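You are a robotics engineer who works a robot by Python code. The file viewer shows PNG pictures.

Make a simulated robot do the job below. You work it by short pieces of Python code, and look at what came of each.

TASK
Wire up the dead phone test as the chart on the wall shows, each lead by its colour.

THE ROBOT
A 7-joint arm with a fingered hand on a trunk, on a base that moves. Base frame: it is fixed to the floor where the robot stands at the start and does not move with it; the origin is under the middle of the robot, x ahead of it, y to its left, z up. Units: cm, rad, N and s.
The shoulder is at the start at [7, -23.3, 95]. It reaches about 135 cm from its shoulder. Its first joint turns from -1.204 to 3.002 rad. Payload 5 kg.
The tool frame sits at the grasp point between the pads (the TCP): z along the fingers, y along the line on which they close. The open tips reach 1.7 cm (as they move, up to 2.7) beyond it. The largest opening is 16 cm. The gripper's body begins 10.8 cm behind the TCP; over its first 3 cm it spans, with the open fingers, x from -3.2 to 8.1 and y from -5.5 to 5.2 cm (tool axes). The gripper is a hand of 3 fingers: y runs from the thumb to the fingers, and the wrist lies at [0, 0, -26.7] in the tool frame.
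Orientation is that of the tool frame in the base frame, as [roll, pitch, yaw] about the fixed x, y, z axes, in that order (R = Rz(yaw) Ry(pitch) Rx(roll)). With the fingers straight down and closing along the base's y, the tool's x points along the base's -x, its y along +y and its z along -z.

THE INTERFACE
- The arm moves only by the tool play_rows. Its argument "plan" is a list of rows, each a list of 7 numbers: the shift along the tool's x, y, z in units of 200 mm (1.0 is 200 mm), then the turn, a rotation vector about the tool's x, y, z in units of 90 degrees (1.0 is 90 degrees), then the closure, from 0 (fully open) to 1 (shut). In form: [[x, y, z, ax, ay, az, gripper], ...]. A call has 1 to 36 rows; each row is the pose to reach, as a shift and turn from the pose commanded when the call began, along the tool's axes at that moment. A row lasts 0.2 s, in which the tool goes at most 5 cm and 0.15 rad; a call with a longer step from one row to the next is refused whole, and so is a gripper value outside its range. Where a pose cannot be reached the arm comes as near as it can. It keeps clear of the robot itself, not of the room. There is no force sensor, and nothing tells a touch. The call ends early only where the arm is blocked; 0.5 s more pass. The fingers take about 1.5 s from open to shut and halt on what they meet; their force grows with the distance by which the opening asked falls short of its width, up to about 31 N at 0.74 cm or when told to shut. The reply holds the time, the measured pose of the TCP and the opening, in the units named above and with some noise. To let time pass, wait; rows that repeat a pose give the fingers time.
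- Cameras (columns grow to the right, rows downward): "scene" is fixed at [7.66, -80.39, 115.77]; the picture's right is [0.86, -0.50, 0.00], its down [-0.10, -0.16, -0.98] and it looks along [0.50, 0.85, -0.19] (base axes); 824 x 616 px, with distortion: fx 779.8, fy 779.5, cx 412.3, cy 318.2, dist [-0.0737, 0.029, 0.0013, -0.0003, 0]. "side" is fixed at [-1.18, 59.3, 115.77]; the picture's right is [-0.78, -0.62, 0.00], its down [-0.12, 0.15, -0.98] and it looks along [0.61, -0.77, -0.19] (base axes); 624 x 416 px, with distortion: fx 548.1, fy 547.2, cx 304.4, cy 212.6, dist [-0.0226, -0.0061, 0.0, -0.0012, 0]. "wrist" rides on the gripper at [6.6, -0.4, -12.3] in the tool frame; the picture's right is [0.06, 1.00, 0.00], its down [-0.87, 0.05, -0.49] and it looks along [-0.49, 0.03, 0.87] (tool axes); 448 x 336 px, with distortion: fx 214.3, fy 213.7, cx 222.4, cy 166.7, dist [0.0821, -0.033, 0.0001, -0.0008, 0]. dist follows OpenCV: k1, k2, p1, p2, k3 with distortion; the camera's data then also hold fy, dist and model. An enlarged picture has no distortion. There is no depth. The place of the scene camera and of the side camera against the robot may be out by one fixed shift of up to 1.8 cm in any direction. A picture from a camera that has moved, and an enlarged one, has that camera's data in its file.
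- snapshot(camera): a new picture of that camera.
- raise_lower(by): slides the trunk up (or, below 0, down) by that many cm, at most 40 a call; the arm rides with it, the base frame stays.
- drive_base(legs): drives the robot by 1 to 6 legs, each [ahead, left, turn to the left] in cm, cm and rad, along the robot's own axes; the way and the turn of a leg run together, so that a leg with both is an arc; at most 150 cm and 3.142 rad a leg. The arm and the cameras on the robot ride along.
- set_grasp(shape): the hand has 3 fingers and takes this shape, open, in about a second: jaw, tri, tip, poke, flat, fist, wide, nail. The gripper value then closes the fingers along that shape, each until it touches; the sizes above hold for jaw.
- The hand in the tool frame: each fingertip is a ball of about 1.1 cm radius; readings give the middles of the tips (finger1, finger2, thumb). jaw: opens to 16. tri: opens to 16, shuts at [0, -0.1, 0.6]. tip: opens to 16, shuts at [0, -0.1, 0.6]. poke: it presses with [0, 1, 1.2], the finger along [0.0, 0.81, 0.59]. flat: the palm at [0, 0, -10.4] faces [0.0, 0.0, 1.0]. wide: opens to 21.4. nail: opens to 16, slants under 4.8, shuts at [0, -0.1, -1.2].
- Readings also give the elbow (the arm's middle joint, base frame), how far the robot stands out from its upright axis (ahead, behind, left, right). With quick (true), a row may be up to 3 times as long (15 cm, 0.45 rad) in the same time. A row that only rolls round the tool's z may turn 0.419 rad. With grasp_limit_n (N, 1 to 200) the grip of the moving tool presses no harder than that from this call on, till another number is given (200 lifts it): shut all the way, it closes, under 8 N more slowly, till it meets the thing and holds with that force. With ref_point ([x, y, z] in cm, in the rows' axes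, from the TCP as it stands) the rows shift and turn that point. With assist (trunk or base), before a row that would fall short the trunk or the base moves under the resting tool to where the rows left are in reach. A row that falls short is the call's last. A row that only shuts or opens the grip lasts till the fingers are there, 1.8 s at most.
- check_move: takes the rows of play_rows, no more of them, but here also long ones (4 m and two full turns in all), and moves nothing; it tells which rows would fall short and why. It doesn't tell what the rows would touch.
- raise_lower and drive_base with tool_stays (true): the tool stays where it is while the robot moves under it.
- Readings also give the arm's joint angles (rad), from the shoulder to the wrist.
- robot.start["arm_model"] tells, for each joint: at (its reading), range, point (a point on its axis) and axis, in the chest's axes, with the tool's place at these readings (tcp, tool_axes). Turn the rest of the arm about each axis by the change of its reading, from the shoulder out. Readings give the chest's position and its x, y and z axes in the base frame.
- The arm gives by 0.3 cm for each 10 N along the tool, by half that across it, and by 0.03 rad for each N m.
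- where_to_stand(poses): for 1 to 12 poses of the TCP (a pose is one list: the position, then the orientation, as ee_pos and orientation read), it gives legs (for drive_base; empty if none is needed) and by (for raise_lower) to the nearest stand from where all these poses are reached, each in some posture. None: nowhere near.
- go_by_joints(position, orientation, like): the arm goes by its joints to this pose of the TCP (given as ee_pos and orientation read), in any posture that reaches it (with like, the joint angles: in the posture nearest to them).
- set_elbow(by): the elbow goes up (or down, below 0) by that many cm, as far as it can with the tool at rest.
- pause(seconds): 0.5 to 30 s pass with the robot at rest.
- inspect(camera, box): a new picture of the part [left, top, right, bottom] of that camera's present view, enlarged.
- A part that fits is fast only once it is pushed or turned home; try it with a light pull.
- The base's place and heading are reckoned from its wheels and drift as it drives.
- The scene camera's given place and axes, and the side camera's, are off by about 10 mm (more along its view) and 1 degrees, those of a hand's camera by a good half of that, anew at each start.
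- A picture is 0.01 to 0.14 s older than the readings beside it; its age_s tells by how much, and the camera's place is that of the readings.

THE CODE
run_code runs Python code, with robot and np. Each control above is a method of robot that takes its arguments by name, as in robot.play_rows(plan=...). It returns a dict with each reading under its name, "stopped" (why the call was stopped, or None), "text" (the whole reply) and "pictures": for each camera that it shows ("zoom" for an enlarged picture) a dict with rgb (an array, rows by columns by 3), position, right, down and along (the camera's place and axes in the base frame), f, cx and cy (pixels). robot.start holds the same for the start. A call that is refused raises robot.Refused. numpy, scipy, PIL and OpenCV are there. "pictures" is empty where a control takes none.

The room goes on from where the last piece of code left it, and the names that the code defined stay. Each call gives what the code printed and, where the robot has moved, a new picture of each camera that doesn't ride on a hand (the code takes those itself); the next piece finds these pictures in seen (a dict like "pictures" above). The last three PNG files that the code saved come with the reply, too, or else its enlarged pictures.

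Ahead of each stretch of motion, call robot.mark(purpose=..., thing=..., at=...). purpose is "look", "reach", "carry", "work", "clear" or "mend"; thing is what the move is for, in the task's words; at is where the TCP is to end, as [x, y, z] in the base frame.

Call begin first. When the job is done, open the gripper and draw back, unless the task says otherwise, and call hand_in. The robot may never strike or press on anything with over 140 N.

Request:
begin()

```text
The code runs in /workdir/runs/start0.
clock: 0.0
ee_pos: [59.19, -36.31, 110.71]
orientation: [3.137, 0.004, 3.141]
gripper_width: 16.0
shape: jaw
fingertips: [[1.54, 8.97, 0.65], [-1.5, 8.95, 0.72], [-0.01, -9.18, 0.48]]
joint angles: [-0.155, 2.564, 0.562, 1.824, -1.461, 0.995, 0.7]
elbow: [17.53, -52.08, 141.88]
trunk travel left (down, up): [-34.0, 60.0]
robot x, y, heading: [0.36, -0.04, -0.003]
stands out: [65.4, 28.0, 28.0, 62.9]
chest position: [0.29, -0.42, 94.8]
chest axes: [[1.0, 0.0, -0.0026], [0.0, 1.0, 0.0041], [0.0026, -0.0041, 1.0]]
at 0 s; pictures: scene, side
```

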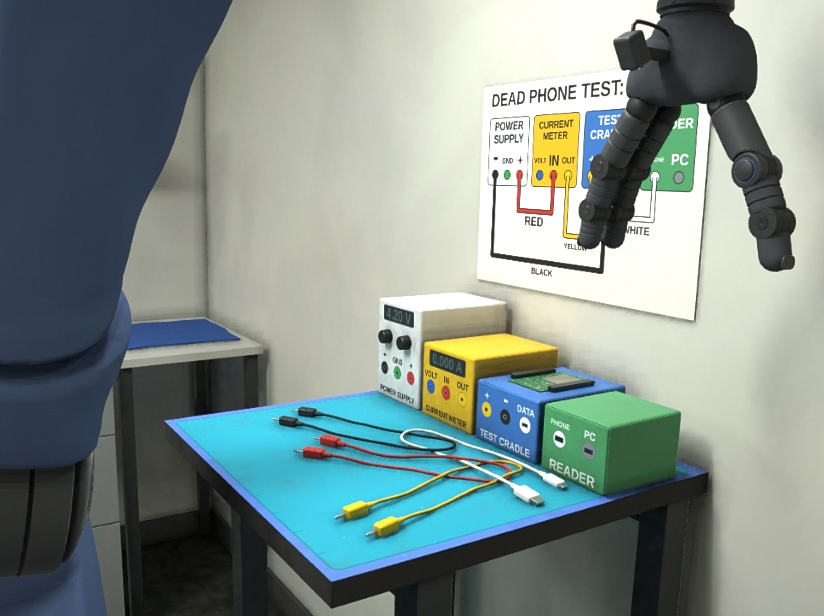

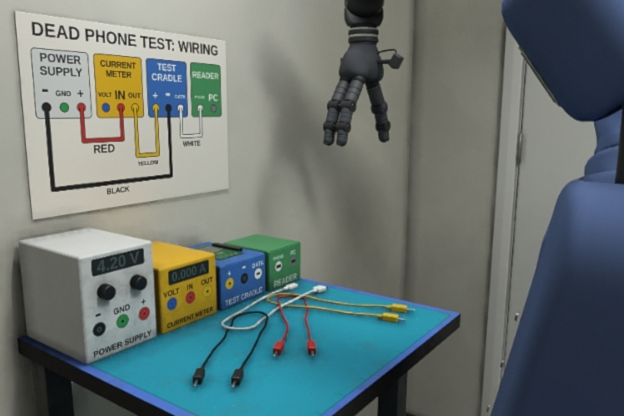

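```python
import numpy as np, cv2, os, pickle
from PIL import Image
print(robot.start.keys())
for k,v in robot.start.items():
    if k!='pictures': print(k, v)
for c,p in robot.start['pictures'].items():
    print(c,{k:v for k,v in p.items() if k!='rgb'})
def save(p,name):
    Image.fromarray(np.asarray(p['rgb']).astype(np.uint8)).save(name)
Z={}
def zoom(cam,box,name=None):
    r=robot.inspect(camera=cam,box=box)
    p=r['pictures']['zoom']
    if name:
        Z[name]=p; save(p,name+'.png')
    return p
p=zoom('side',[10,0,250,230],'chart')
print({k:v for k,v in p.items() if k!='rgb'}, p['rgb'].shape)
p=zoom('scene',[360,280,700,510],'boxes')
p=zoom('scene',[250,380,590,560],'leads')
```

```text
dict_keys(['stopped', 'text', 'clock', 'ee_pos', 'orientation', 'gripper_width', 'shape', 'fingertips', 'joint angles', 'elbow', 'trunk travel left (down, up)', 'robot x, y, heading', 'stands out', 'chest position', 'chest axes', 'pictures', 'arm_model'])
stopped None
text clock: 0.0
ee_pos: [59.19, -36.31, 110.71]
orientation: [3.137, 0.004, 3.141]
gripper_width: 16.0
shape: jaw
fingertips: [[1.54, 8.97, 0.65], [-1.5, 8.95, 0.72], [-0.01, -9.18, 0.48]]
joint angles: [-0.155, 2.564, 0.562, 1.824, -1.461, 0.995, 0.7]
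elbow: [17.53, -52.08, 141.88]
trunk travel left (down, up): [-34.0, 60.0]
robot x, y, heading: [0.36, -0.04, -0.003]
stands out: [65.4, 28.0, 28.0, 62.9]
chest position: [0.29, -0.42, 94.8]
chest axes: [[1.0, 0.0, -0.0026], [0.0, 1.0, 0.0041], [0.0026, -0.0041, 1.0]]
clock 0.0
ee_pos [59.19, -36.31, 110.71]
orientation [3.137, 0.004, 3.141]
gripper_width 16.0
shape jaw
fingertips [[1.54, 8.97, 0.65], [-1.5, 8.95, 0.72], [-0.01, -9.18, 0.48]]
joint angles [-0.155, 2.564, 0.562, 1.824, -1.461, 0.995, 0.7]
elbow [17.53, -52.08, 141.88]
trunk travel left (down, up) [-34.0, 60.0]
robot x, y, heading [0.36, -0.04, -0.003]
stands out [65.4, 28.0, 28.0, 62.9]
chest position [0.29, -0.42, 94.8]
chest axes [[1.0, 0.0, -0.0026], [0.0, 1.0, 0.0041], [0.0026, -0.0041, 1.0]]
arm_model {'at': [-0.15481, 2.56354, 0.56217, 1.82439, -1.46102, 0.99397, 0.69953], 'range': [[-1.15192, 2.96706], [-0.40143, 2.56563], [-2.56563, 2.56563], [0.03491, 2.51327], [-1.46608, 1.46608], [-2.00713, 2.00713], [-3.00197, 3.00197]], 'point': [[6.75, -14.14, 0.13], [6.75, -22.93, 0.17], [8.89, -32.08, 14.15], [17.2, -51.74, 47.38], [53.3, -29.17, 48.2], [58.42, -35.24, 43.13], [58.47, -35.26, 37.63]], 'axis': [[0.0, -1.0, 0.0041], [-0.9884, 0.0006, 0.1516], [0.127, -0.543, 0.8301], [-0.4567, 0.7108, 0.5349], [0.3438, -0.4135, 0.8431], [0.7655, 0.6434, 0.0034], [0.0084, -0.0047, -1.0]], 'slides': [False, False, False, False, False, False, False], 'tcp': [58.65, -35.36, 16.46], 'tool_axes': [[-1.0, 0.0005, -0.0084], [0.0006, 1.0, -0.0047], [0.0084, -0.0047, -1.0]]}
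scene {'position': array([  7.66, -80.39, 115.77]), 'right': array([ 0.8636, -0.5042,  0.    ]), 'down': array([-0.0952, -0.163 , -0.982 ]), 'along': array([ 0.4952,  0.848 , -0.1888]), 'f': 779.8, 'cx': 412.3, 'cy': 318.2, 'fy': 779.5, 'dist': array([-0.0737,  0.029 ,  0.0013, -0.0003,  0.    ]), 'model': 'radial', 'age_s': 0.122}
wrist {'position': array([ 52.54, -36.76, 122.96]), 'right': array([-0.0608,  0.9982,  0.0044]), 'down': array([0.8679, 0.0507, 0.4941]), 'along': array([ 0.493 ,  0.0339, -0.8693]), 'f': 214.3, 'cx': 222.4, 'cy': 166.7, 'fy': 213.7, 'dist': array([ 0.0821, -0.033 ,  0.0001, -0.0008,  0.    ]), 'model': 'radial', 'age_s': 0.109}
side {'position': array([ -1.18,  59.3 , 115.77]), 'right': array([-0.7818, -0.6235,  0.    ]), 'down': array([-0.1173,  0.1471, -0.9821]), 'along': array([ 0.6123, -0.7679, -0.1881]), 'f': 548.1, 'cx': 304.4, 'cy': 212.6, 'fy': 547.2, 'dist': array([-0.0226, -0.0061,  0.    , -0.0012,  0.    ]), 'model': 'radial', 'age_s': 0.113}
{'position': array([ -1.18,  59.3 , 115.77]), 'right': array([-0.7818, -0.6235,  0.    ]), 'down': array([-0.1173,  0.1471, -0.9821]), 'along': array([ 0.6123, -0.7679, -0.1881]), 'f': 975.1, 'cx': 584.1, 'cy': 382.7, 'age_s': 0.113} (414, 624, 3)
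at 0 s; pictures: chart.png, boxes.png, leads.png
```

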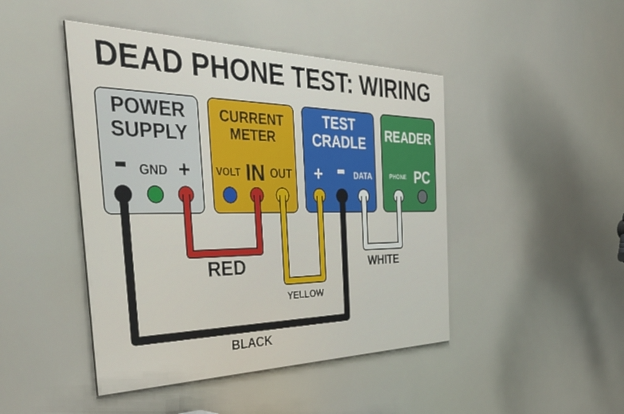

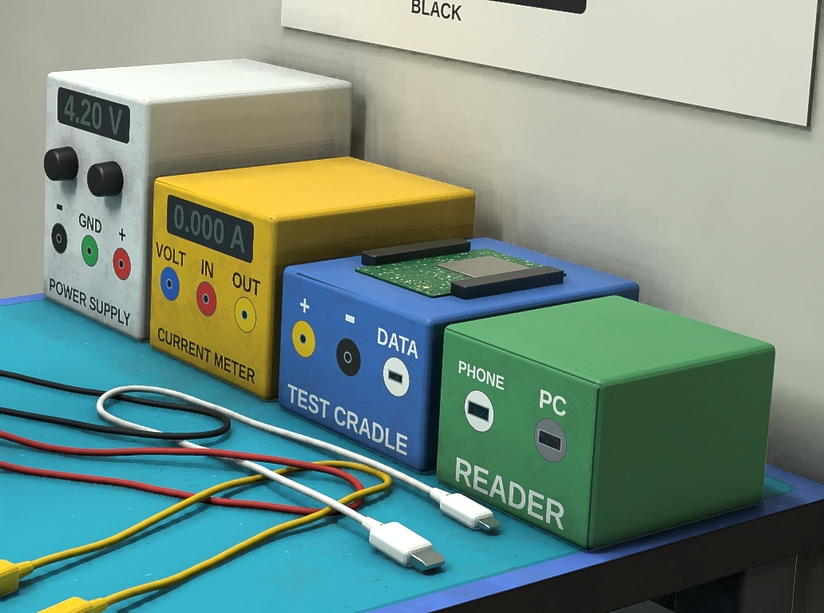

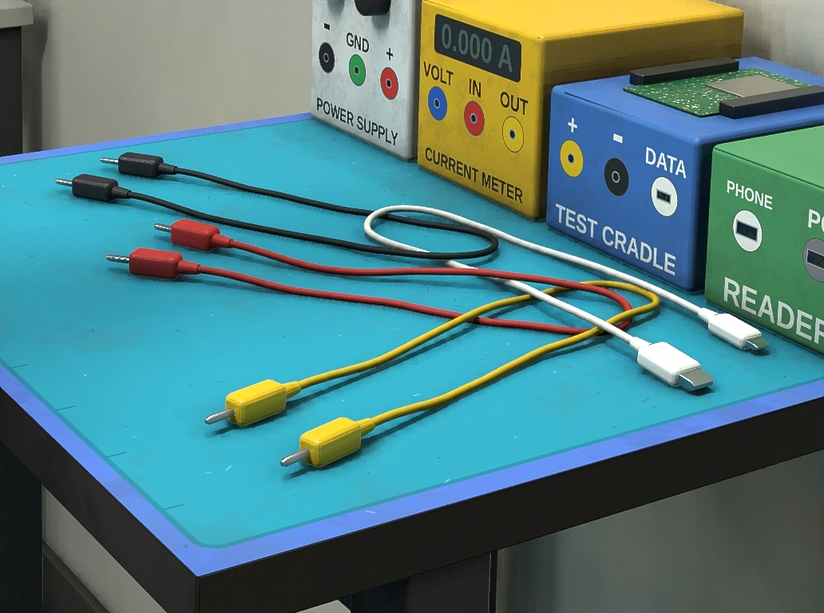

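```python
p=zoom('scene',[390,410,540,510],'cross')
p=zoom('scene',[480,440,590,520],'usb')
p=zoom('side',[170,260,430,400],'leads_s')
```

```text
at 0 s; pictures: cross.png, usb.png, leads_s.png
```

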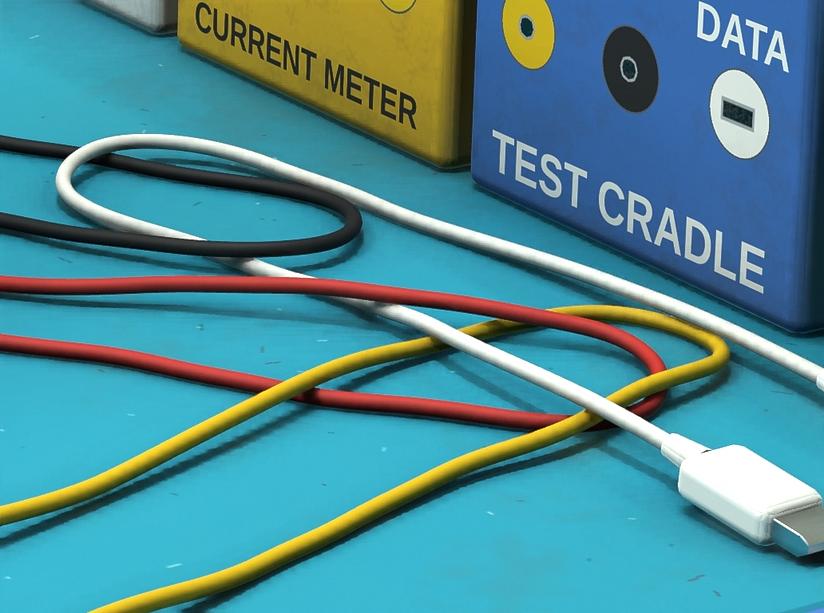

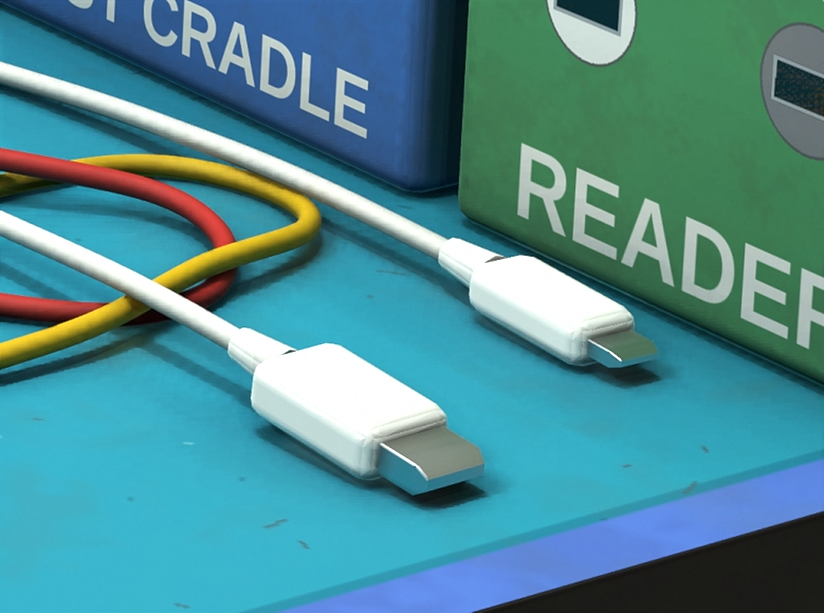

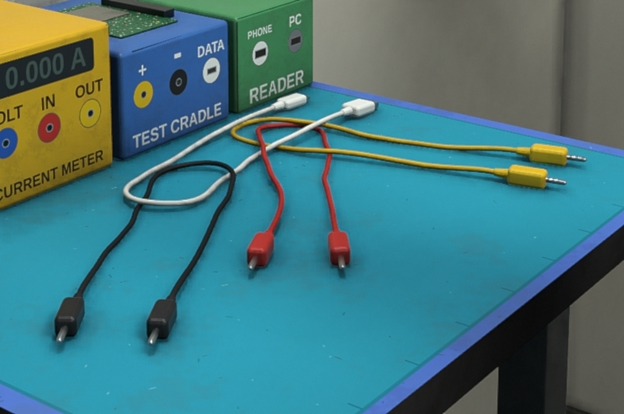

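```python
p=zoom('scene',[470,370,610,490],'sock_r')
p=zoom('side',[70,230,320,370],'sock_s')
r=robot.snapshot(camera='wrist'); W0=r['pictures']['wrist']; 
Image.fromarray(W0['rgb']).resize((896,672),Image.LANCZOS).save('w0.png')
```

```text
at 0 s; pictures: sock_r.png, sock_s.png, w0.png
```

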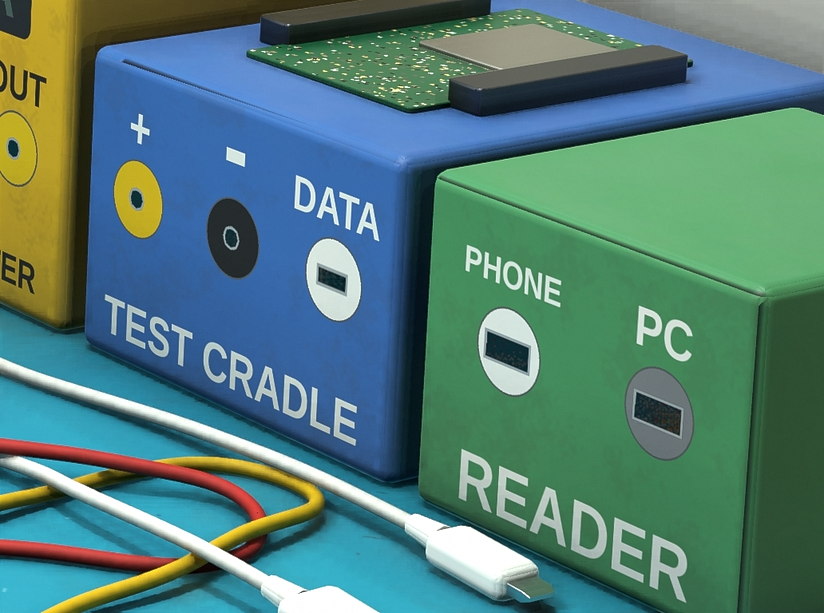

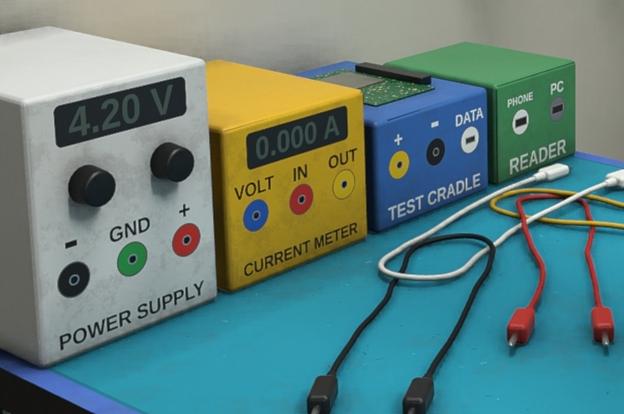

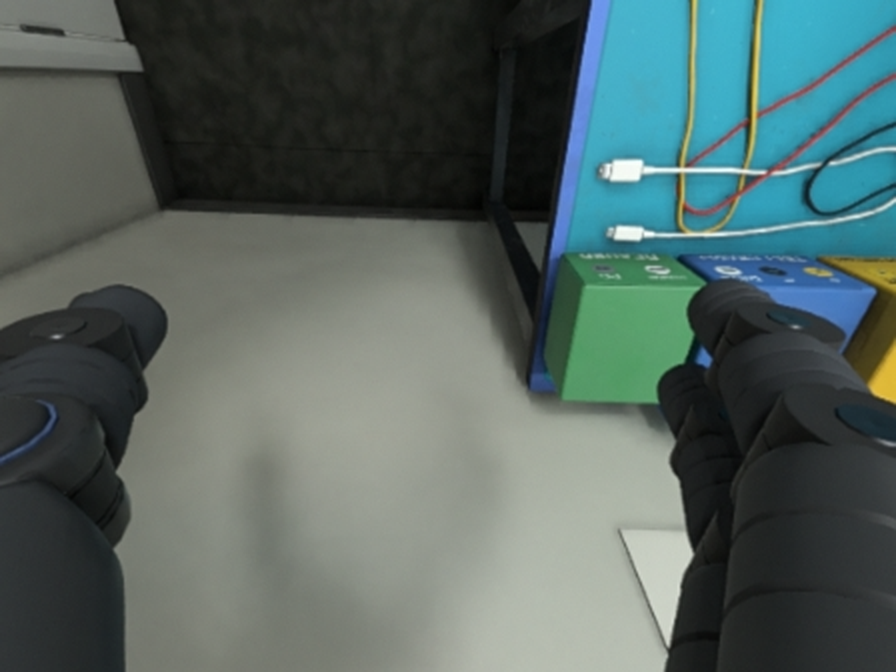

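```python
from scipy.spatial.transform import Rotation as Rot
from scipy.optimize import least_squares
CAM={c:{k:v for k,v in robot.start['pictures'][c].items() if k!='rgb'} for c in ['scene','side','wrist']}
def norm_xy(p,uv):
    uv=np.array(uv,float).reshape(-1,2)
    if 'dist' in p and p['dist'] is not None:
        K=np.array([[p['f'],0,p['cx']],[0,p.get('fy',p['f']),p['cy']],[0,0,1]])
        return cv2.undistortPoints(uv.reshape(-1,1,2),K,np.array(p['dist'],float)).reshape(-1,2)
    return (uv-[p['cx'],p['cy']])/p['f']
def Rcam(p):
    R=np.array([p['right'],p['down'],p['along']],float).T
    U,_,Vt=np.linalg.svd(R); return U@Vt
def ray(p,uv):
    n=norm_xy(p,uv)[0]; d=Rcam(p)@np.array([n[0],n[1],1]); return np.array(p['position'],float),d/np.linalg.norm(d)
def tri(rays):
    A=np.zeros((3,3));b=np.zeros(3)
    for o,d in rays:
        M=np.eye(3)-np.outer(d,d);A+=M;b+=M@o
    X=np.linalg.solve(A,b)
    return X,[float(np.linalg.norm(np.cross(X-o,d))) for o,d in rays]
np.set_printoptions(precision=3,suppress=True,linewidth=160)
S={'s-':((60,238),(73,279)),'sg':((90,250),(132,259)),'s+':((122,264),(186,240)),'mv':((170,283),(255,215)),'mi':((207,298),(301,199)),'mo':((246,314),(343,184)),'c+':((303,338),(399,165)),'c-':((348,356),(435,152)),'cd':((396,377),(470,140)),'rp':((479,410),(520,122)),'rc':((550,440),(557,109))}
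for k,(a,b) in S.items():
    print(k,tri([ray(Z['boxes'],a),ray(Z['sock_s'],b)]))
P={'k1tip':((103,160),(60,341)),'k2tip':((57,181),(151,343)),'r1tip':((155,227),(251,269)),'r2tip':((108,258),(342,268)),'y1tip':((208,420),(565,183)),'y2tip':((283,462),(585,159)),
'k1':((141,163),(69,314)),'k2':((95,187),(161,316)),'r1':((195,235),(260,248)),'r2':((155,263),(339,246)),'y1':((257,402),(527,176)),'y2':((331,441),(548,154)),'wa':((668,362),(359,107)),'wc':((734,329),(291,101))}
for k,(a,b) in P.items():
    print(k,tri([ray(Z['leads'],a),ray(Z['leads_s'],b)]))
p=zoom('scene',[560,10,824,290],'hand_sc')
p=zoom('side',[290,0,430,160],'hand_si')
```

```text
s- (array([63.092, 22.526, 86.133]), [0.5699283207276263, 0.5699283207275995])
sg (array([63.23 , 18.845, 86.115]), [0.5236858564410986, 0.523685856441099])
s+ (array([63.413, 15.157, 86.059]), [0.5314650599743698, 0.5314650599743624])
mv (array([63.68 , 10.008, 86.058]), [0.5085410149254266, 0.5085410149254231])
mi (array([63.863,  6.283, 86.031]), [0.4816015831274962, 0.4816015831274856])
mo (array([64.073,  2.605, 85.997]), [0.47248365096946615, 0.47248365096944384])
c+ (array([64.238, -2.57 , 85.96 ]), [0.4405252524200707, 0.44052525242008805])
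c- (array([64.446, -6.251, 85.944]), [0.423463911479941, 0.4234639114799144])
cd (array([ 64.606, -10.013,  85.883]), [0.42560368478558985, 0.4256036847855622])
rp (array([ 64.927, -15.874,  85.867]), [0.3887098406347848, 0.38870984063476255])
rc (array([ 65.114, -20.511,  85.831]), [0.3843329836224959, 0.38433298362246787])
k1tip (array([46.695, 20.012, 82.451]), [0.48059395356643203, 0.48059395356641016])
k2tip (array([42.883, 17.375, 82.525]), [0.476478069202226, 0.47647806920226227])
r1tip (array([44.765,  7.771, 82.369]), [0.4430679862033137, 0.4430679862033186])
r2tip (array([40.801,  4.487, 82.416]), [0.4185491539782492, 0.41854915397822956])
y1tip (array([ 37.269, -15.066,  82.341]), [0.29748478414105317, 0.29748478414104224])
y2tip (array([ 38.269, -19.85 ,  82.328]), [0.3191231063016807, 0.3191231063016887])
k1 (array([48.292, 18.04 , 82.576]), [0.5027514105554042, 0.5027514105553845])
k2 (array([44.349, 15.212, 82.586]), [0.5179089653348597, 0.5179089653348358])
r1 (array([46.066,  5.5  , 82.42 ]), [0.4690773125402659, 0.46907731254028434])
r2 (array([42.535,  2.509, 82.503]), [0.45592599259712197, 0.4559259925971459])
y1 (array([ 39.792, -14.483,  82.347]), [0.3364223138886993, 0.3364223138887056])
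y2 (array([ 40.777, -19.128,  82.302]), [0.3285359583650874, 0.32853595836507593])
wa (array([ 57.597, -19.312,  82.084]), [0.3740903924993412, 0.37409039249935433])
wc (array([ 62.979, -17.452,  81.885]), [0.42459642345841836, 0.42459642345840576])
at 0 s; pictures: hand_sc.png, hand_si.png
```

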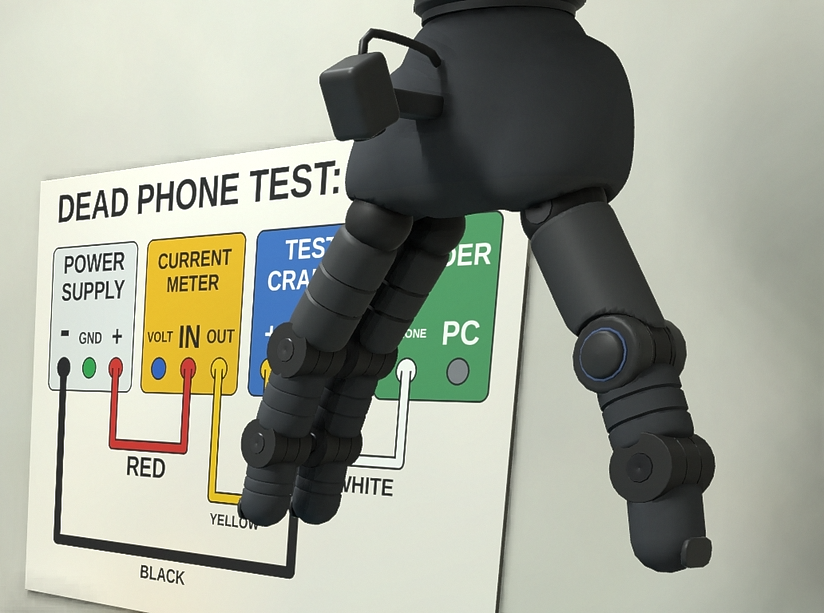

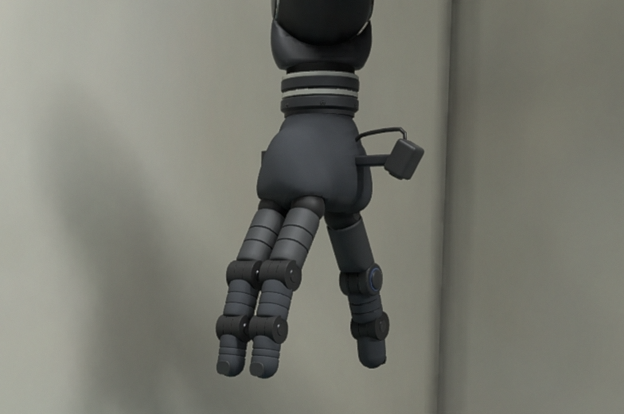

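```python
def proj(p,X):
    X=np.array(X,float).reshape(-1,3)
    Xc=(X-np.array(p['position']))@Rcam(p)
    if p.get('dist') is not None:
        K=np.array([[p['f'],0,p['cx']],[0,p.get('fy',p['f']),p['cy']],[0,0,1]])
        return cv2.projectPoints(Xc,np.zeros(3),np.zeros(3),K,np.array(p['dist'],float))[0].reshape(-1,2)
    return Xc[:,:2]/Xc[:,2:]*p['f']+[p['cx'],p['cy']]
SZ={'scene':(824,616),'side':(624,416),'wrist':(448,336)}
def zoom_uv(cam,uv,k=6,name=None):
    W,H=SZ[cam];w,h=W/k,H/k
    l=float(np.clip(uv[0]-w/2,0,W-w));t=float(np.clip(uv[1]-h/2,0,H-h))
    return zoom(cam,[int(round(l)),int(round(t)),int(round(l+w)),int(round(t+h))],name)
def zoom_at(cam,X,k=6,name=None):
    return zoom_uv(cam,proj(CAM[cam],X)[0],k,name)
p=zoom_at('scene',[40,-17,82.3],8,'y_sc')
p=zoom_at('side',[40,-17,82.3],8,'y_si')
p=zoom_at('side',[60,-18.5,82],8,'w_si')
print(p['f'],p['rgb'].shape)
```

```text
4346.3 (414, 624, 3)
at 0 s; pictures: y_sc.png, y_si.png, w_si.png
```

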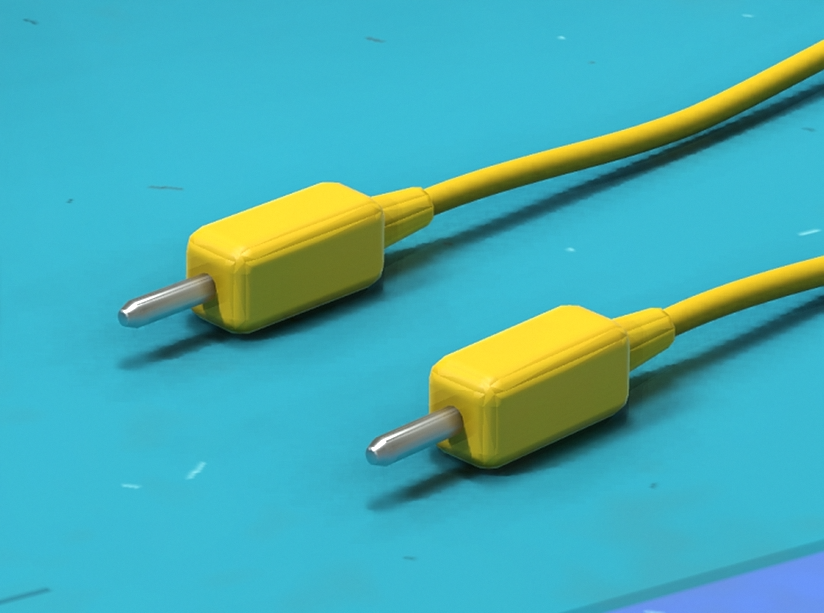

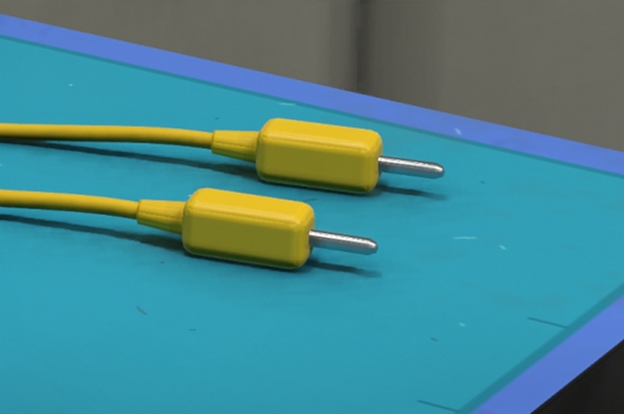

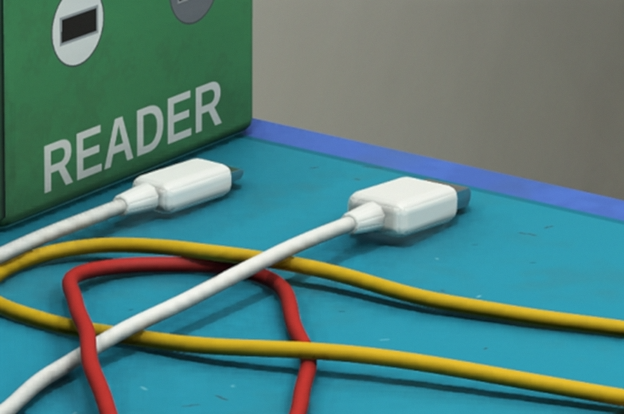

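```python
SOCK0={k:tri([ray(Z['boxes'],a),ray(Z['sock_s'],b)])[0] for k,(a,b) in S.items()}
tiles={}
for cam,idx,zn in [('scene',0,'boxes'),('side',1,'sock_s')]:
    T=[]
    for k in S:
        o,d=ray(Z[zn],S[k][idx]); X=o+d*100
        p=zoom_at(cam,X,8); Z[cam+k]=p
        u=proj(p,X)[0]; u=np.round(u).astype(int)
        h=90
        im=np.pad(p['rgb'],((h,h),(h,h),(0,0)))[u[1]:u[1]+2*h,u[0]:u[0]+2*h]
        tiles[cam+k]=(u-h,im)
        im=cv2.resize(im,None,fx=1.5,fy=1.5,interpolation=cv2.INTER_CUBIC)
        T.append(im)
    T.append(T[0]*0)
    Image.fromarray(np.vstack([np.hstack(T[i*4:i*4+4]) for i in range(3)])).save('tiles_%s.png'%cam)
```

```text
at 0 s; pictures: tiles_scene.png, tiles_side.png
```

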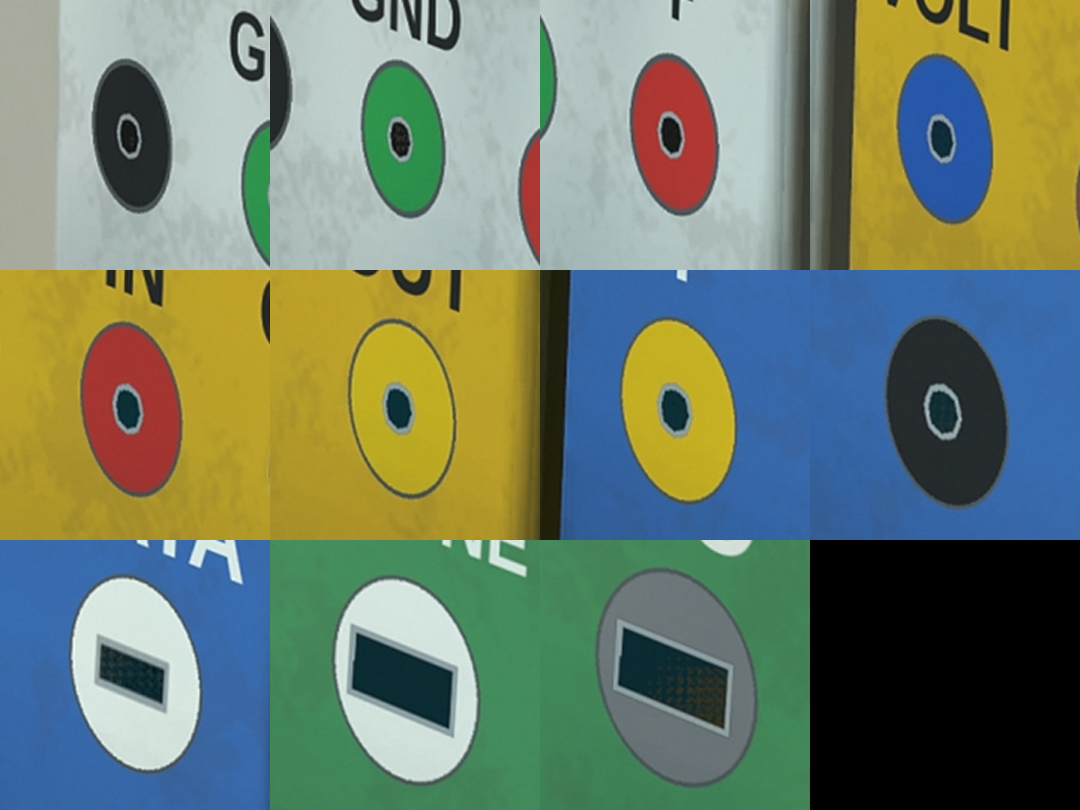

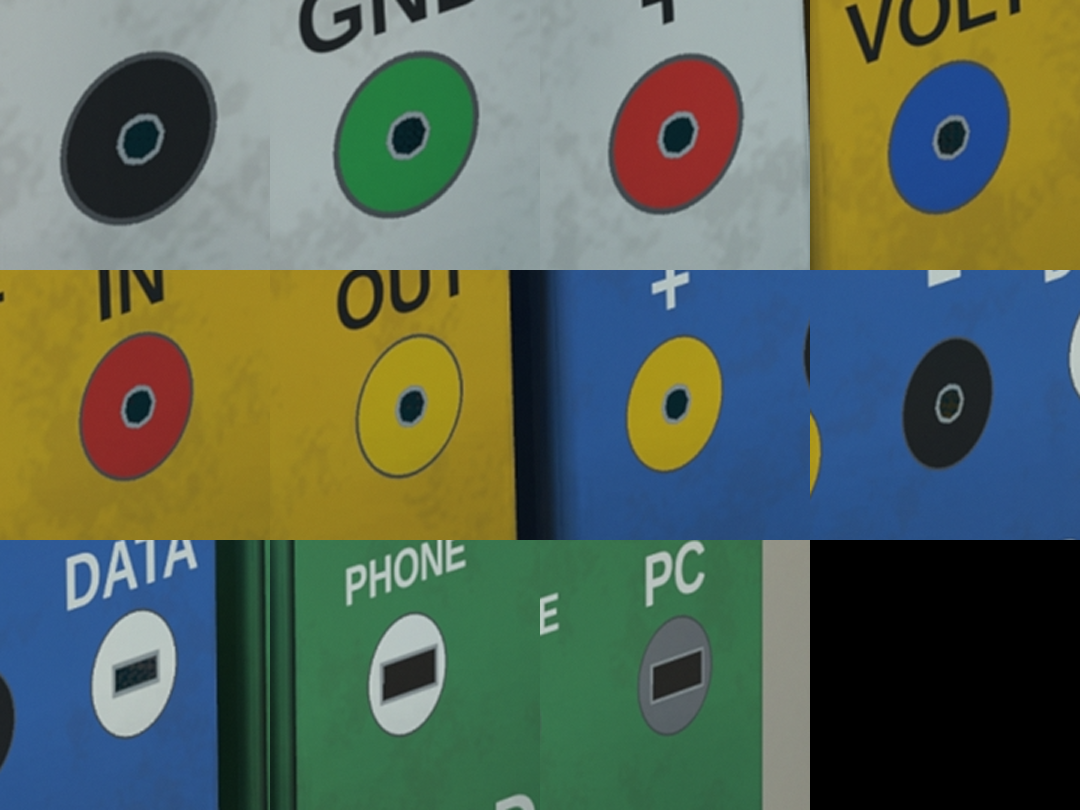

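```python
OBS=[]  # (point name, cam name, normalized xy, sigma(rad), extra)
pk={'scene':[(129,135),(400,138),(671,134),(942,138),(128,408),(398,408),(675,410),(943,411),(132,673),(403,680),(673,678)],
'side':[(141,139),(408,135),(678,134),(951,137),(138,406),(411,405),(677,404),(949,403),(136,674),(409,675),(677,675)]}
SK=list(S)
SOBS={}
for cam in pk:
    for i,k in enumerate(SK):
        u=(np.array(pk[cam][i])-[270*(i%4),270*(i//4)]+0.5)/1.5-0.5+tiles[cam+k][0]
        SOBS[cam,k]=norm_xy(Z[cam+k],u)[0]
r=robot.snapshot(camera='scene'); print(r['text']); print(r.keys())
def Rtool(r): return Rot.from_euler('xyz',r['orientation']).as_matrix()
st=robot.start
tips=np.array(st['ee_pos'])+np.array(st['fingertips'])@Rtool(st).T
print(tips)
p=zoom_at('scene',tips[:2].mean(0)+[0,0,1.5],7,'t_sc1'); print(proj(p,tips))
p=zoom_at('scene',tips[2]+[0,0,1.5],7,'t_sc2'); print(proj(p,tips))
p=zoom_at('side',tips.mean(0)+[0,0,1.5],6,'t_si'); print(proj(p,tips))
```

```text
taken
dict_keys(['stopped', 'text', 'taken', 'pictures'])
[[ 57.658 -27.336 110.095]
 [ 60.698 -27.358 110.037]
 [ 59.197 -45.488 110.188]]
[[ 320.265  422.188]
 [ 489.177  417.519]
 [1638.934  526.768]]
[[-771.963  345.951]
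 [-607.817  341.414]
 [ 509.496  447.58 ]]
[[245.091 262.394]
 [168.417 260.978]
 [488.975 237.276]]
at 0 s; pictures: t_sc1.png, t_sc2.png, t_si.png
```

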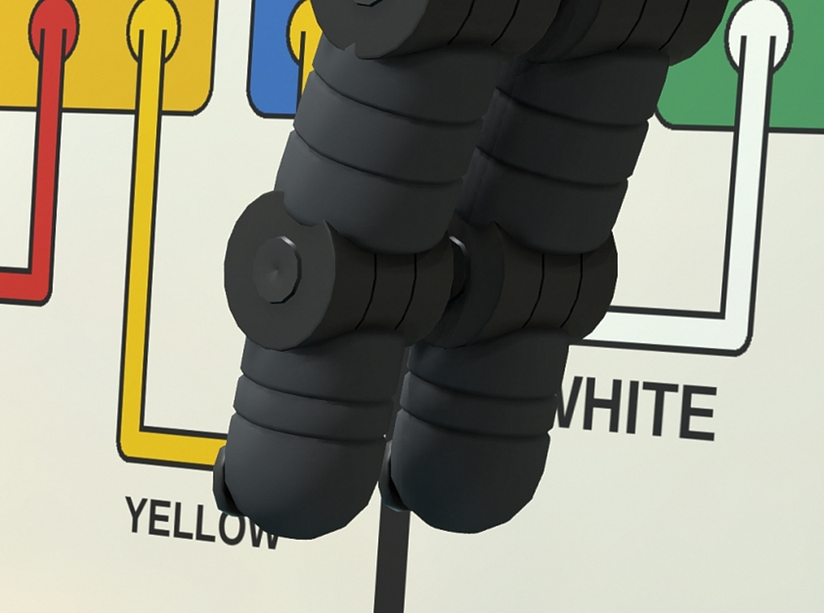

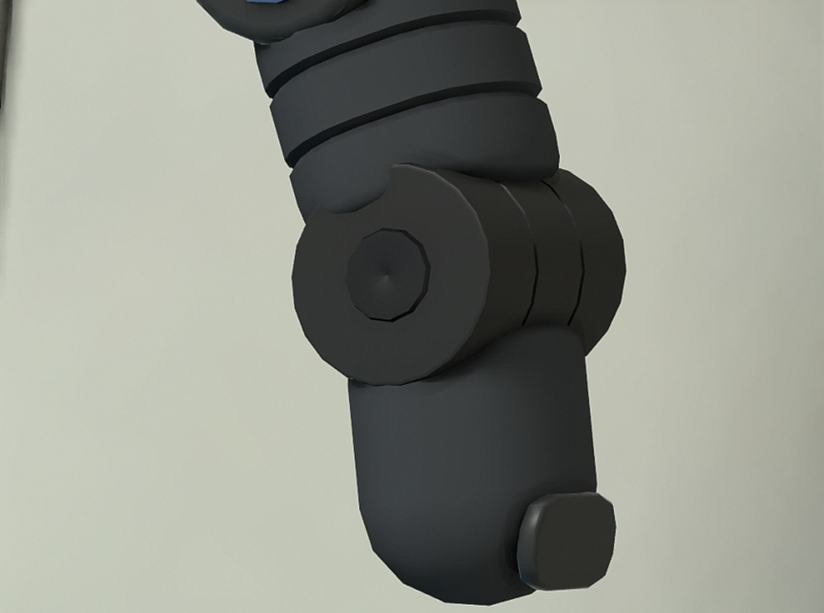

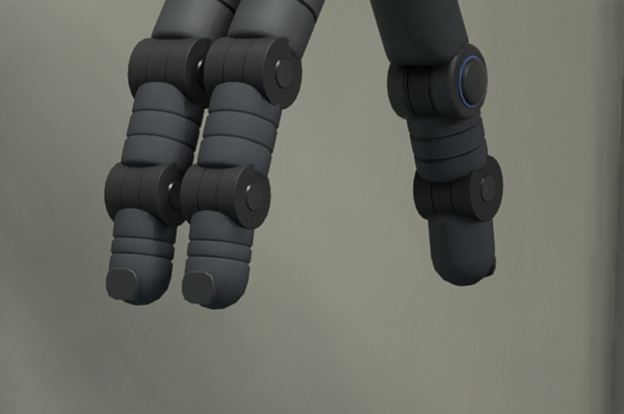

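```python
from PIL import ImageDraw
def tile_view(cam,pts,name,h=60,sc=2,k=8,ncol=4):
    """pts: dict name-> raw uv. returns info to convert picks"""
    T=[];info=[]
    for n,uv in pts.items():
        p=zoom_uv(cam,uv,k)
        o,d=ray(CAM[cam],uv); u=np.round(proj(p,o+d*100)[0]).astype(int)
        im=np.pad(p['rgb'],((h,h),(h,h),(0,0)))[u[1]:u[1]+2*h,u[0]:u[0]+2*h]
        im=cv2.resize(im,None,fx=sc,fy=sc,interpolation=cv2.INTER_CUBIC).copy()
        cv2.putText(im,n,(3,14),cv2.FONT_HERSHEY_SIMPLEX,0.5,(255,0,255),1)
        T.append(im);info.append((n,{a:b for a,b in p.items() if a!='rgb'},u-h))
    while len(T)%ncol: T.append(T[0]*0)
    Image.fromarray(np.vstack([np.hstack(T[i:i+ncol]) for i in range(0,len(T),ncol)])).save(name+'.png')
    def conv(picks):
        out={}
        for i,((n,p,off),q) in enumerate(zip(info,picks)):
            if q is None: continue
            u=(np.array(q)-[2*h*sc*(i%ncol),2*h*sc*(i//ncol)]+0.5)/sc-0.5+off
            out[n]=norm_xy(p,u)[0]
        return out
    return conv
def raw(cam,zn,uv):
    o,d=ray(Z[zn],uv); return proj(CAM[cam],o+d*100)[0]
A={k:raw('scene','leads',P[k][0]) for k in ['k1tip','k2tip','r1tip','r2tip','y1tip','y2tip']}
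B={k:raw('side','leads_s',P[k][1]) for k in A}
A.update({'chTL':(485,87),'chBL':(477,278),'chBR':(695,321),'chG':(507,175),'chV':(540,175),'chPC':(679,178),'tNR':(333,582),'tFR':(708,473),'sTL':(380,298),'rTR':(606,428)})
B.update({'chTL':(16,11),'chBL':(33,219),'chBR':(229,189),'chG':(64,107),'chV':(106,108),'chPC':(213,108),'tNR':(460,313),'tFR':(300,278),'sTL':(86,259),'rTR':(300,242)})
cA=tile_view('scene',A,'tA'); cB=tile_view('side',B,'tB')
```

```text
at 0 s; pictures: tA.png, tB.png
```

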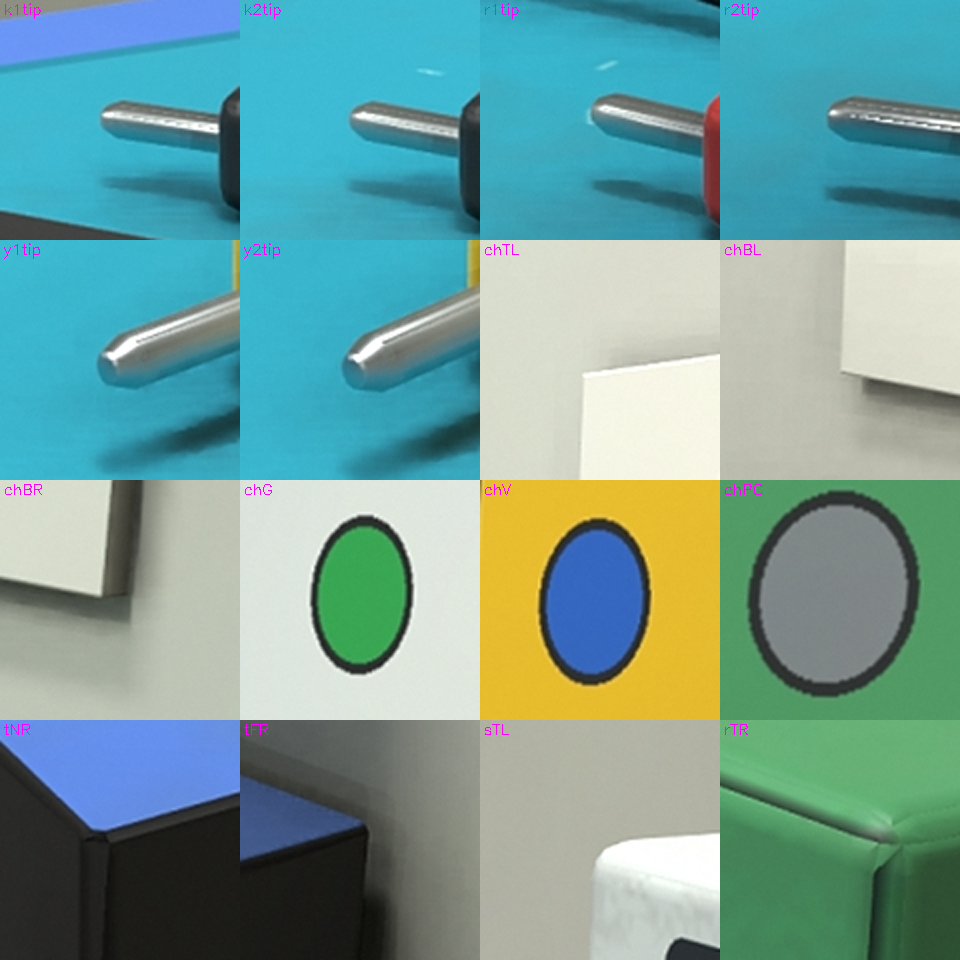

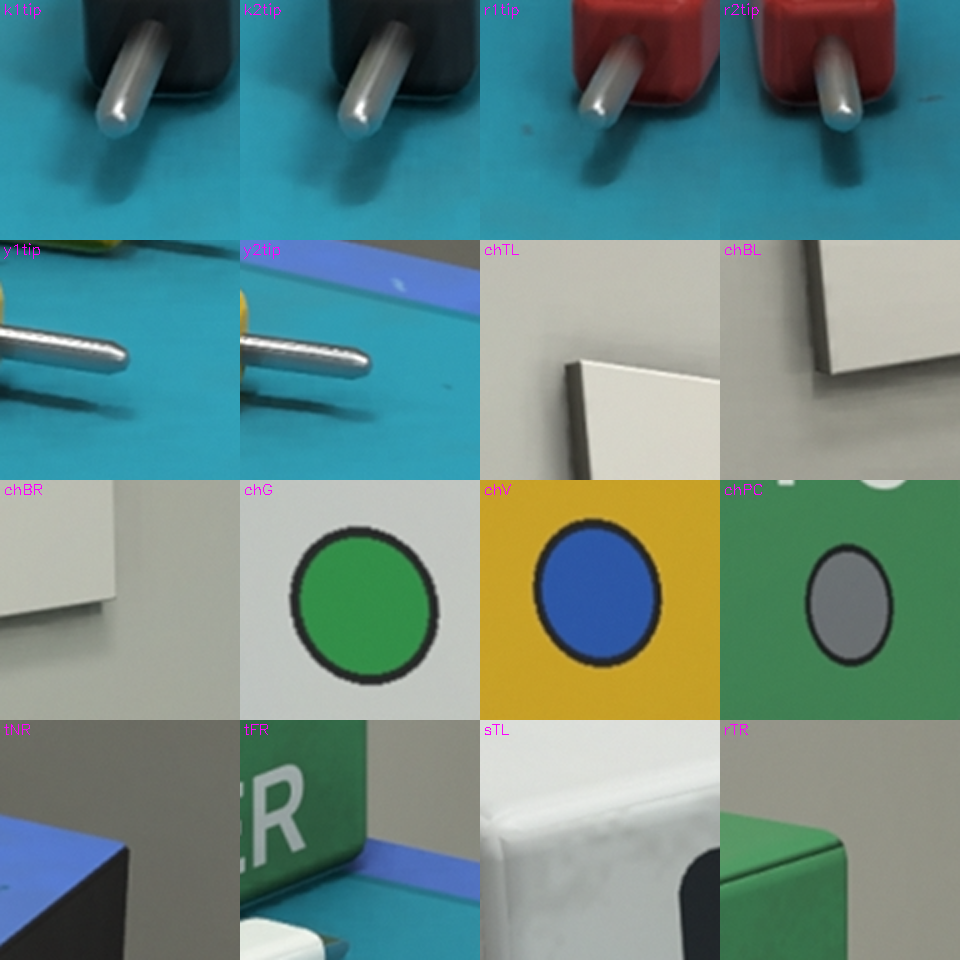

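```python
oa=cA([(102,119),(350,119),(591,110),(828,119),(107,367),(352,371),(583,376),(841,371),(103,596),(362,594),(595,602),(834,593),(96,836),None,None,None])
ob=cB([(116,119),(357,119),(597,114),(844,116),(129,358),(371,365),(581,361),(831,373),(115,597),(364,605),(597,593),(849,605),(127,848),None,None,None])
FOBS=[] # (cam, name, nxy, sigma)
for (cam,k),n in SOBS.items(): FOBS.append((cam,k,n,2e-4))
for k,n in oa.items(): FOBS.append(('scene',k,n,3e-4 if k!='tNR' else 8e-4))
for k,n in ob.items(): FOBS.append(('side',k,n,3e-4 if k!='tNR' else 8e-4))
KOBS=[] # known-point obs: (cam, X, nxy, sigma_cm, group)
for cam,zn,i,uv in [('scene','t_sc1',0,(303,463)),('scene','t_sc1',1,(469,457)),('scene','t_sc2',2,(477,487)),('side','t_si',0,(218,278)),('side','t_si',1,(140,275)),('side','t_si',2,(462,255))]:
    KOBS.append((cam,tips[i].copy(),norm_xy(Z[zn],uv)[0],0.08))
WOBS=[] # wrist obs: (toolR,toolp,name,nxy,sigma)
WPOS=np.array([6.6,-0.4,-12.3]); 
Rt0=Rtool(st); WR=Rt0.T@Rcam(CAM['wrist']); print(WR, Rt0.T@(CAM['wrist']['position']-np.array(st['ee_pos'])))
def campose(cam,q):
    return Rot.from_rotvec(q[3:6]).as_matrix()@Rcam(CAM[cam]), CAM[cam]['position']+q[:3], 1+q[6]
def bundle(verbose=True):
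    global CAL,PT
    names=sorted({o[1] for o in FOBS})
    X0=[]
    for n in names:
        rs=[]
        for cam,k,nn,s in FOBS:
            if k==n:
                d=Rcam(CAM[cam])@np.r_[nn,1]; rs.append((CAM[cam]['position'],d/np.linalg.norm(d)))
        X0.append(tri(rs)[0])
    x0=np.r_[np.zeros(14),np.ravel(X0)]
    ix={n:i for i,n in enumerate(names)}
    def res(x):
        C={'scene':campose('scene',x[:7]),'side':campose('side',x[7:14])}
        X=x[14:].reshape(-1,3);R=[]
        for cam,k,nn,s in FOBS:
            Rc,pc,fs=C[cam];v=(X[ix[k]]-pc)@Rc;R+=list((v[:2]/v[2]*fs-nn)/s)
        for cam,Xk,nn,s in KOBS:
            Rc,pc,fs=C[cam];v=(Xk-pc)@Rc;R+=list((v[:2]/v[2]*fs-nn)*v[2]/s)
        for q in (x[:7],x[7:14]): R+=list(q[:3]/1.1)+list(q[3:6]/0.012)+[q[6]/0.004]
        z=X[[ix[k] for k in SK],2];R+=list((z-z.mean())/0.03)
        z=X[[ix[k] for k in ['k1tip','k2tip','r1tip','r2tip','y1tip','y2tip']],2];R+=list((z-z.mean())/0.05)
        z=X[[ix[k] for k in ['chG','chV','chPC']],2];R+=list((z-z.mean())/0.03)
        R+=list((X[ix['chTL'],:2]-X[ix['chBL'],:2])/0.04)+[(X[ix['chBL'],2]-X[ix['chBR'],2])/0.04]
        return np.array(R)
    s=least_squares(res,x0)
    x=s.x;CAL={'scene':campose('scene',x[:7]),'side':campose('side',x[7:14])}
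    PT={n:x[14:].reshape(-1,3)[i] for n,i in ix.items()}
    if verbose:
        print('cost',s.cost,len(s.fun),x[:7],x[7:14]); print(np.round(s.fun,1))
        cov=np.linalg.inv(s.jac.T@s.jac);sd=np.sqrt(np.diag(cov))[14:].reshape(-1,3)
        for n in names: print(n,PT[n],sd[ix[n]])
bundle()
```

```text
[[ 0.061 -0.87  -0.489]
 [ 0.998  0.053  0.03 ]
 [-0.    -0.49   0.871]] [  6.601  -0.398 -12.278]
cost 9.92610547321422 145 [-0.878 -0.117 -0.817  0.001 -0.026 -0.009 -0.001] [-0.795 -0.102 -0.199 -0.007 -0.002 -0.002  0.002]
[-0.4  0.8 -0.2  0.6 -0.1  0.4 -0.1  0.3 -0.1  0.3  0.1 -0.2 -0.  -0.   0.1 -0.2 -0.1  0.3 -0.1  0.   0.1 -0.4 -0.2 -0.6 -0.1 -0.4 -0.1 -0.3 -0.1 -0.3 -0.1
 -0.2  0.1  0.3 -0.  -0.   0.1  0.3 -0.1 -0.2 -0.  -0.2  0.2  0.4  0.3 -0.7  0.5 -0.7  0.2 -0.3  0.5 -0.8 -0.2  0.3 -0.1  0.1 -0.3 -0.5  0.2  0.   0.  -0.2
  0.  -0.2  0.  -0.2  0.  -0.2 -0.1  0.1  0.2  0.3  0.3  0.5  0.2  0.3  0.4  0.6 -0.3 -0.3 -0.1 -0.2  0.1  0.3 -0.1 -0.   0.   0.3 -0.   0.2 -0.   0.2 -0.
  0.1 -0.2 -0.2 -0.1 -0.4 -0.2  0.7  0.1  1.1 -0.6 -0.5  0.2  0.1  0.3 -0.8 -0.8 -0.1 -0.7  0.1 -2.2 -0.7 -0.4 -0.7 -0.1 -0.2 -0.6 -0.2 -0.2  0.4 -0.2 -0.
  0.   0.   0.1  0.3 -0.1  0.1  0.1 -0.2 -0.1 -0.3  0.1  0.1 -0.1  0.2  0.   0.2  0.  -0.2  0.3  0.1 -0. ]
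c+ [64.254 -3.698 86.43 ] [0.135 0.151 0.128]
c- [64.399 -7.39  86.435] [0.123 0.135 0.128]
cd [ 64.532 -11.102  86.434] [0.112 0.121 0.128]
chBL [80.172 21.467 99.45 ] [0.261 0.272 0.087]
chBR [ 81.707 -20.592  99.45 ] [0.158 0.122 0.085]
chG [ 80.418  14.999 116.149] [0.24  0.245 0.07 ]
chPC [ 81.57  -16.806 116.14 ] [0.161 0.131 0.066]
chTL [ 80.184  21.469 129.52 ] [0.26  0.272 0.124]
chV [ 80.682   7.685 116.145] [0.218 0.215 0.069]
k1tip [46.891 19.04  82.568] [0.22  0.257 0.144]
k2tip [43.089 16.307 82.587] [0.216 0.25  0.143]
mi [63.927  5.218 86.436] [0.165 0.188 0.128]
mo [64.069  1.516 86.441] [0.152 0.173 0.128]
mv [63.794  8.921 86.432] [0.178 0.205 0.129]
r1tip [44.876  6.66  82.585] [0.181 0.208 0.142]
r2tip [40.836  3.267 82.574] [0.18  0.202 0.142]
rc [ 64.917 -21.612  86.428] [0.086 0.083 0.128]
rp [ 64.753 -17.006  86.425] [0.096 0.099 0.128]
s+ [63.601 14.135 86.433] [0.197 0.228 0.129]
s- [63.328 21.552 86.427] [0.225 0.261 0.13 ]
sg [63.466 17.845 86.431] [0.211 0.244 0.129]
tNR [ 32.072 -26.344  81.948] [0.166 0.167 0.153]
y1tip [ 37.053 -16.436  82.591] [0.148 0.15  0.141]
y2tip [ 38.006 -21.191  82.583] [0.139 0.135 0.141]
at 0 s; pictures: none, as the robot has not moved
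```

```python
def cray(cam,p,uv):
    Rc,pc,fs=CAL[cam]; n=norm_xy(p,uv)[0]/fs; d=Rc@np.r_[n,1]; return pc,d/np.linalg.norm(d)
def cproj(cam,p,X):
    Rc,pc,fs=CAL[cam]; v=(np.array(X,float).reshape(-1,3)-pc)@Rc; n=v[:,:2]/v[:,2:]*fs
    if p.get('dist') is not None:
        K=np.array([[p['f'],0,p['cx']],[0,p.get('fy',p['f']),p['cy']],[0,0,1]])
        return cv2.projectPoints(np.c_[n,np.ones(len(n))],np.zeros(3),np.zeros(3),K,np.array(p['dist'],float))[0].reshape(-1,2)
    return n*p['f']+[p['cx'],p['cy']]
def onz(r,z): return r[0]+r[1]*(z-r[0][2])/r[1][2]
def czoom(cam,X,k=8,name=None): return zoom_uv(cam,cproj(cam,CAM[cam],X)[0],k,name)
def T2(a,ua,b,ub): return tri([cray('scene',Z[a],ua),cray('side',Z[b],ub)])
print('y1 pinbase',T2('y_sc',(207,288),'y_si',(310,238)),'relief end',T2('y_sc',(428,201),'y_si',(138,210)))
print('y2 pinbase',T2('y_sc',(455,421),'y_si',(380,163)),'relief end',T2('y_sc',(668,322),'y_si',(213,141)))
print('wa relief end',T2('usb',(237,343),'w_si',(350,224)),'wc relief end',T2('usb',(447,252),'w_si',(120,205)))
p=czoom('scene',[59.8,-20,82.5],10,'w_sc')
p=czoom('scene',[45,12,82.5],7,'kr_sc')
p=czoom('side',[46,16,82.5],8,'k_si')
```

```text
y1 pinbase (array([ 38.386, -16.069,  82.553]), [0.0012116264061093932, 0.001211626406095592]) relief end (array([ 41.948, -15.173,  82.598]), [0.038911341209762716, 0.03891134120976247])
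y2 pinbase (array([ 39.329, -20.825,  82.566]), [0.007976243323280612, 0.00797624332330222]) relief end (array([ 42.84 , -19.767,  82.593]), [0.05242752886183366, 0.05242752886183154])
wa relief end (array([ 57.336, -18.114,  82.716]), [0.0011555699021460488, 0.0011555699021693461]) wc relief end (array([ 62.838, -16.283,  82.492]), [0.013834615365326548, 0.013834615365327478])
at 0 s; pictures: w_sc.png, kr_sc.png, k_si.png
```

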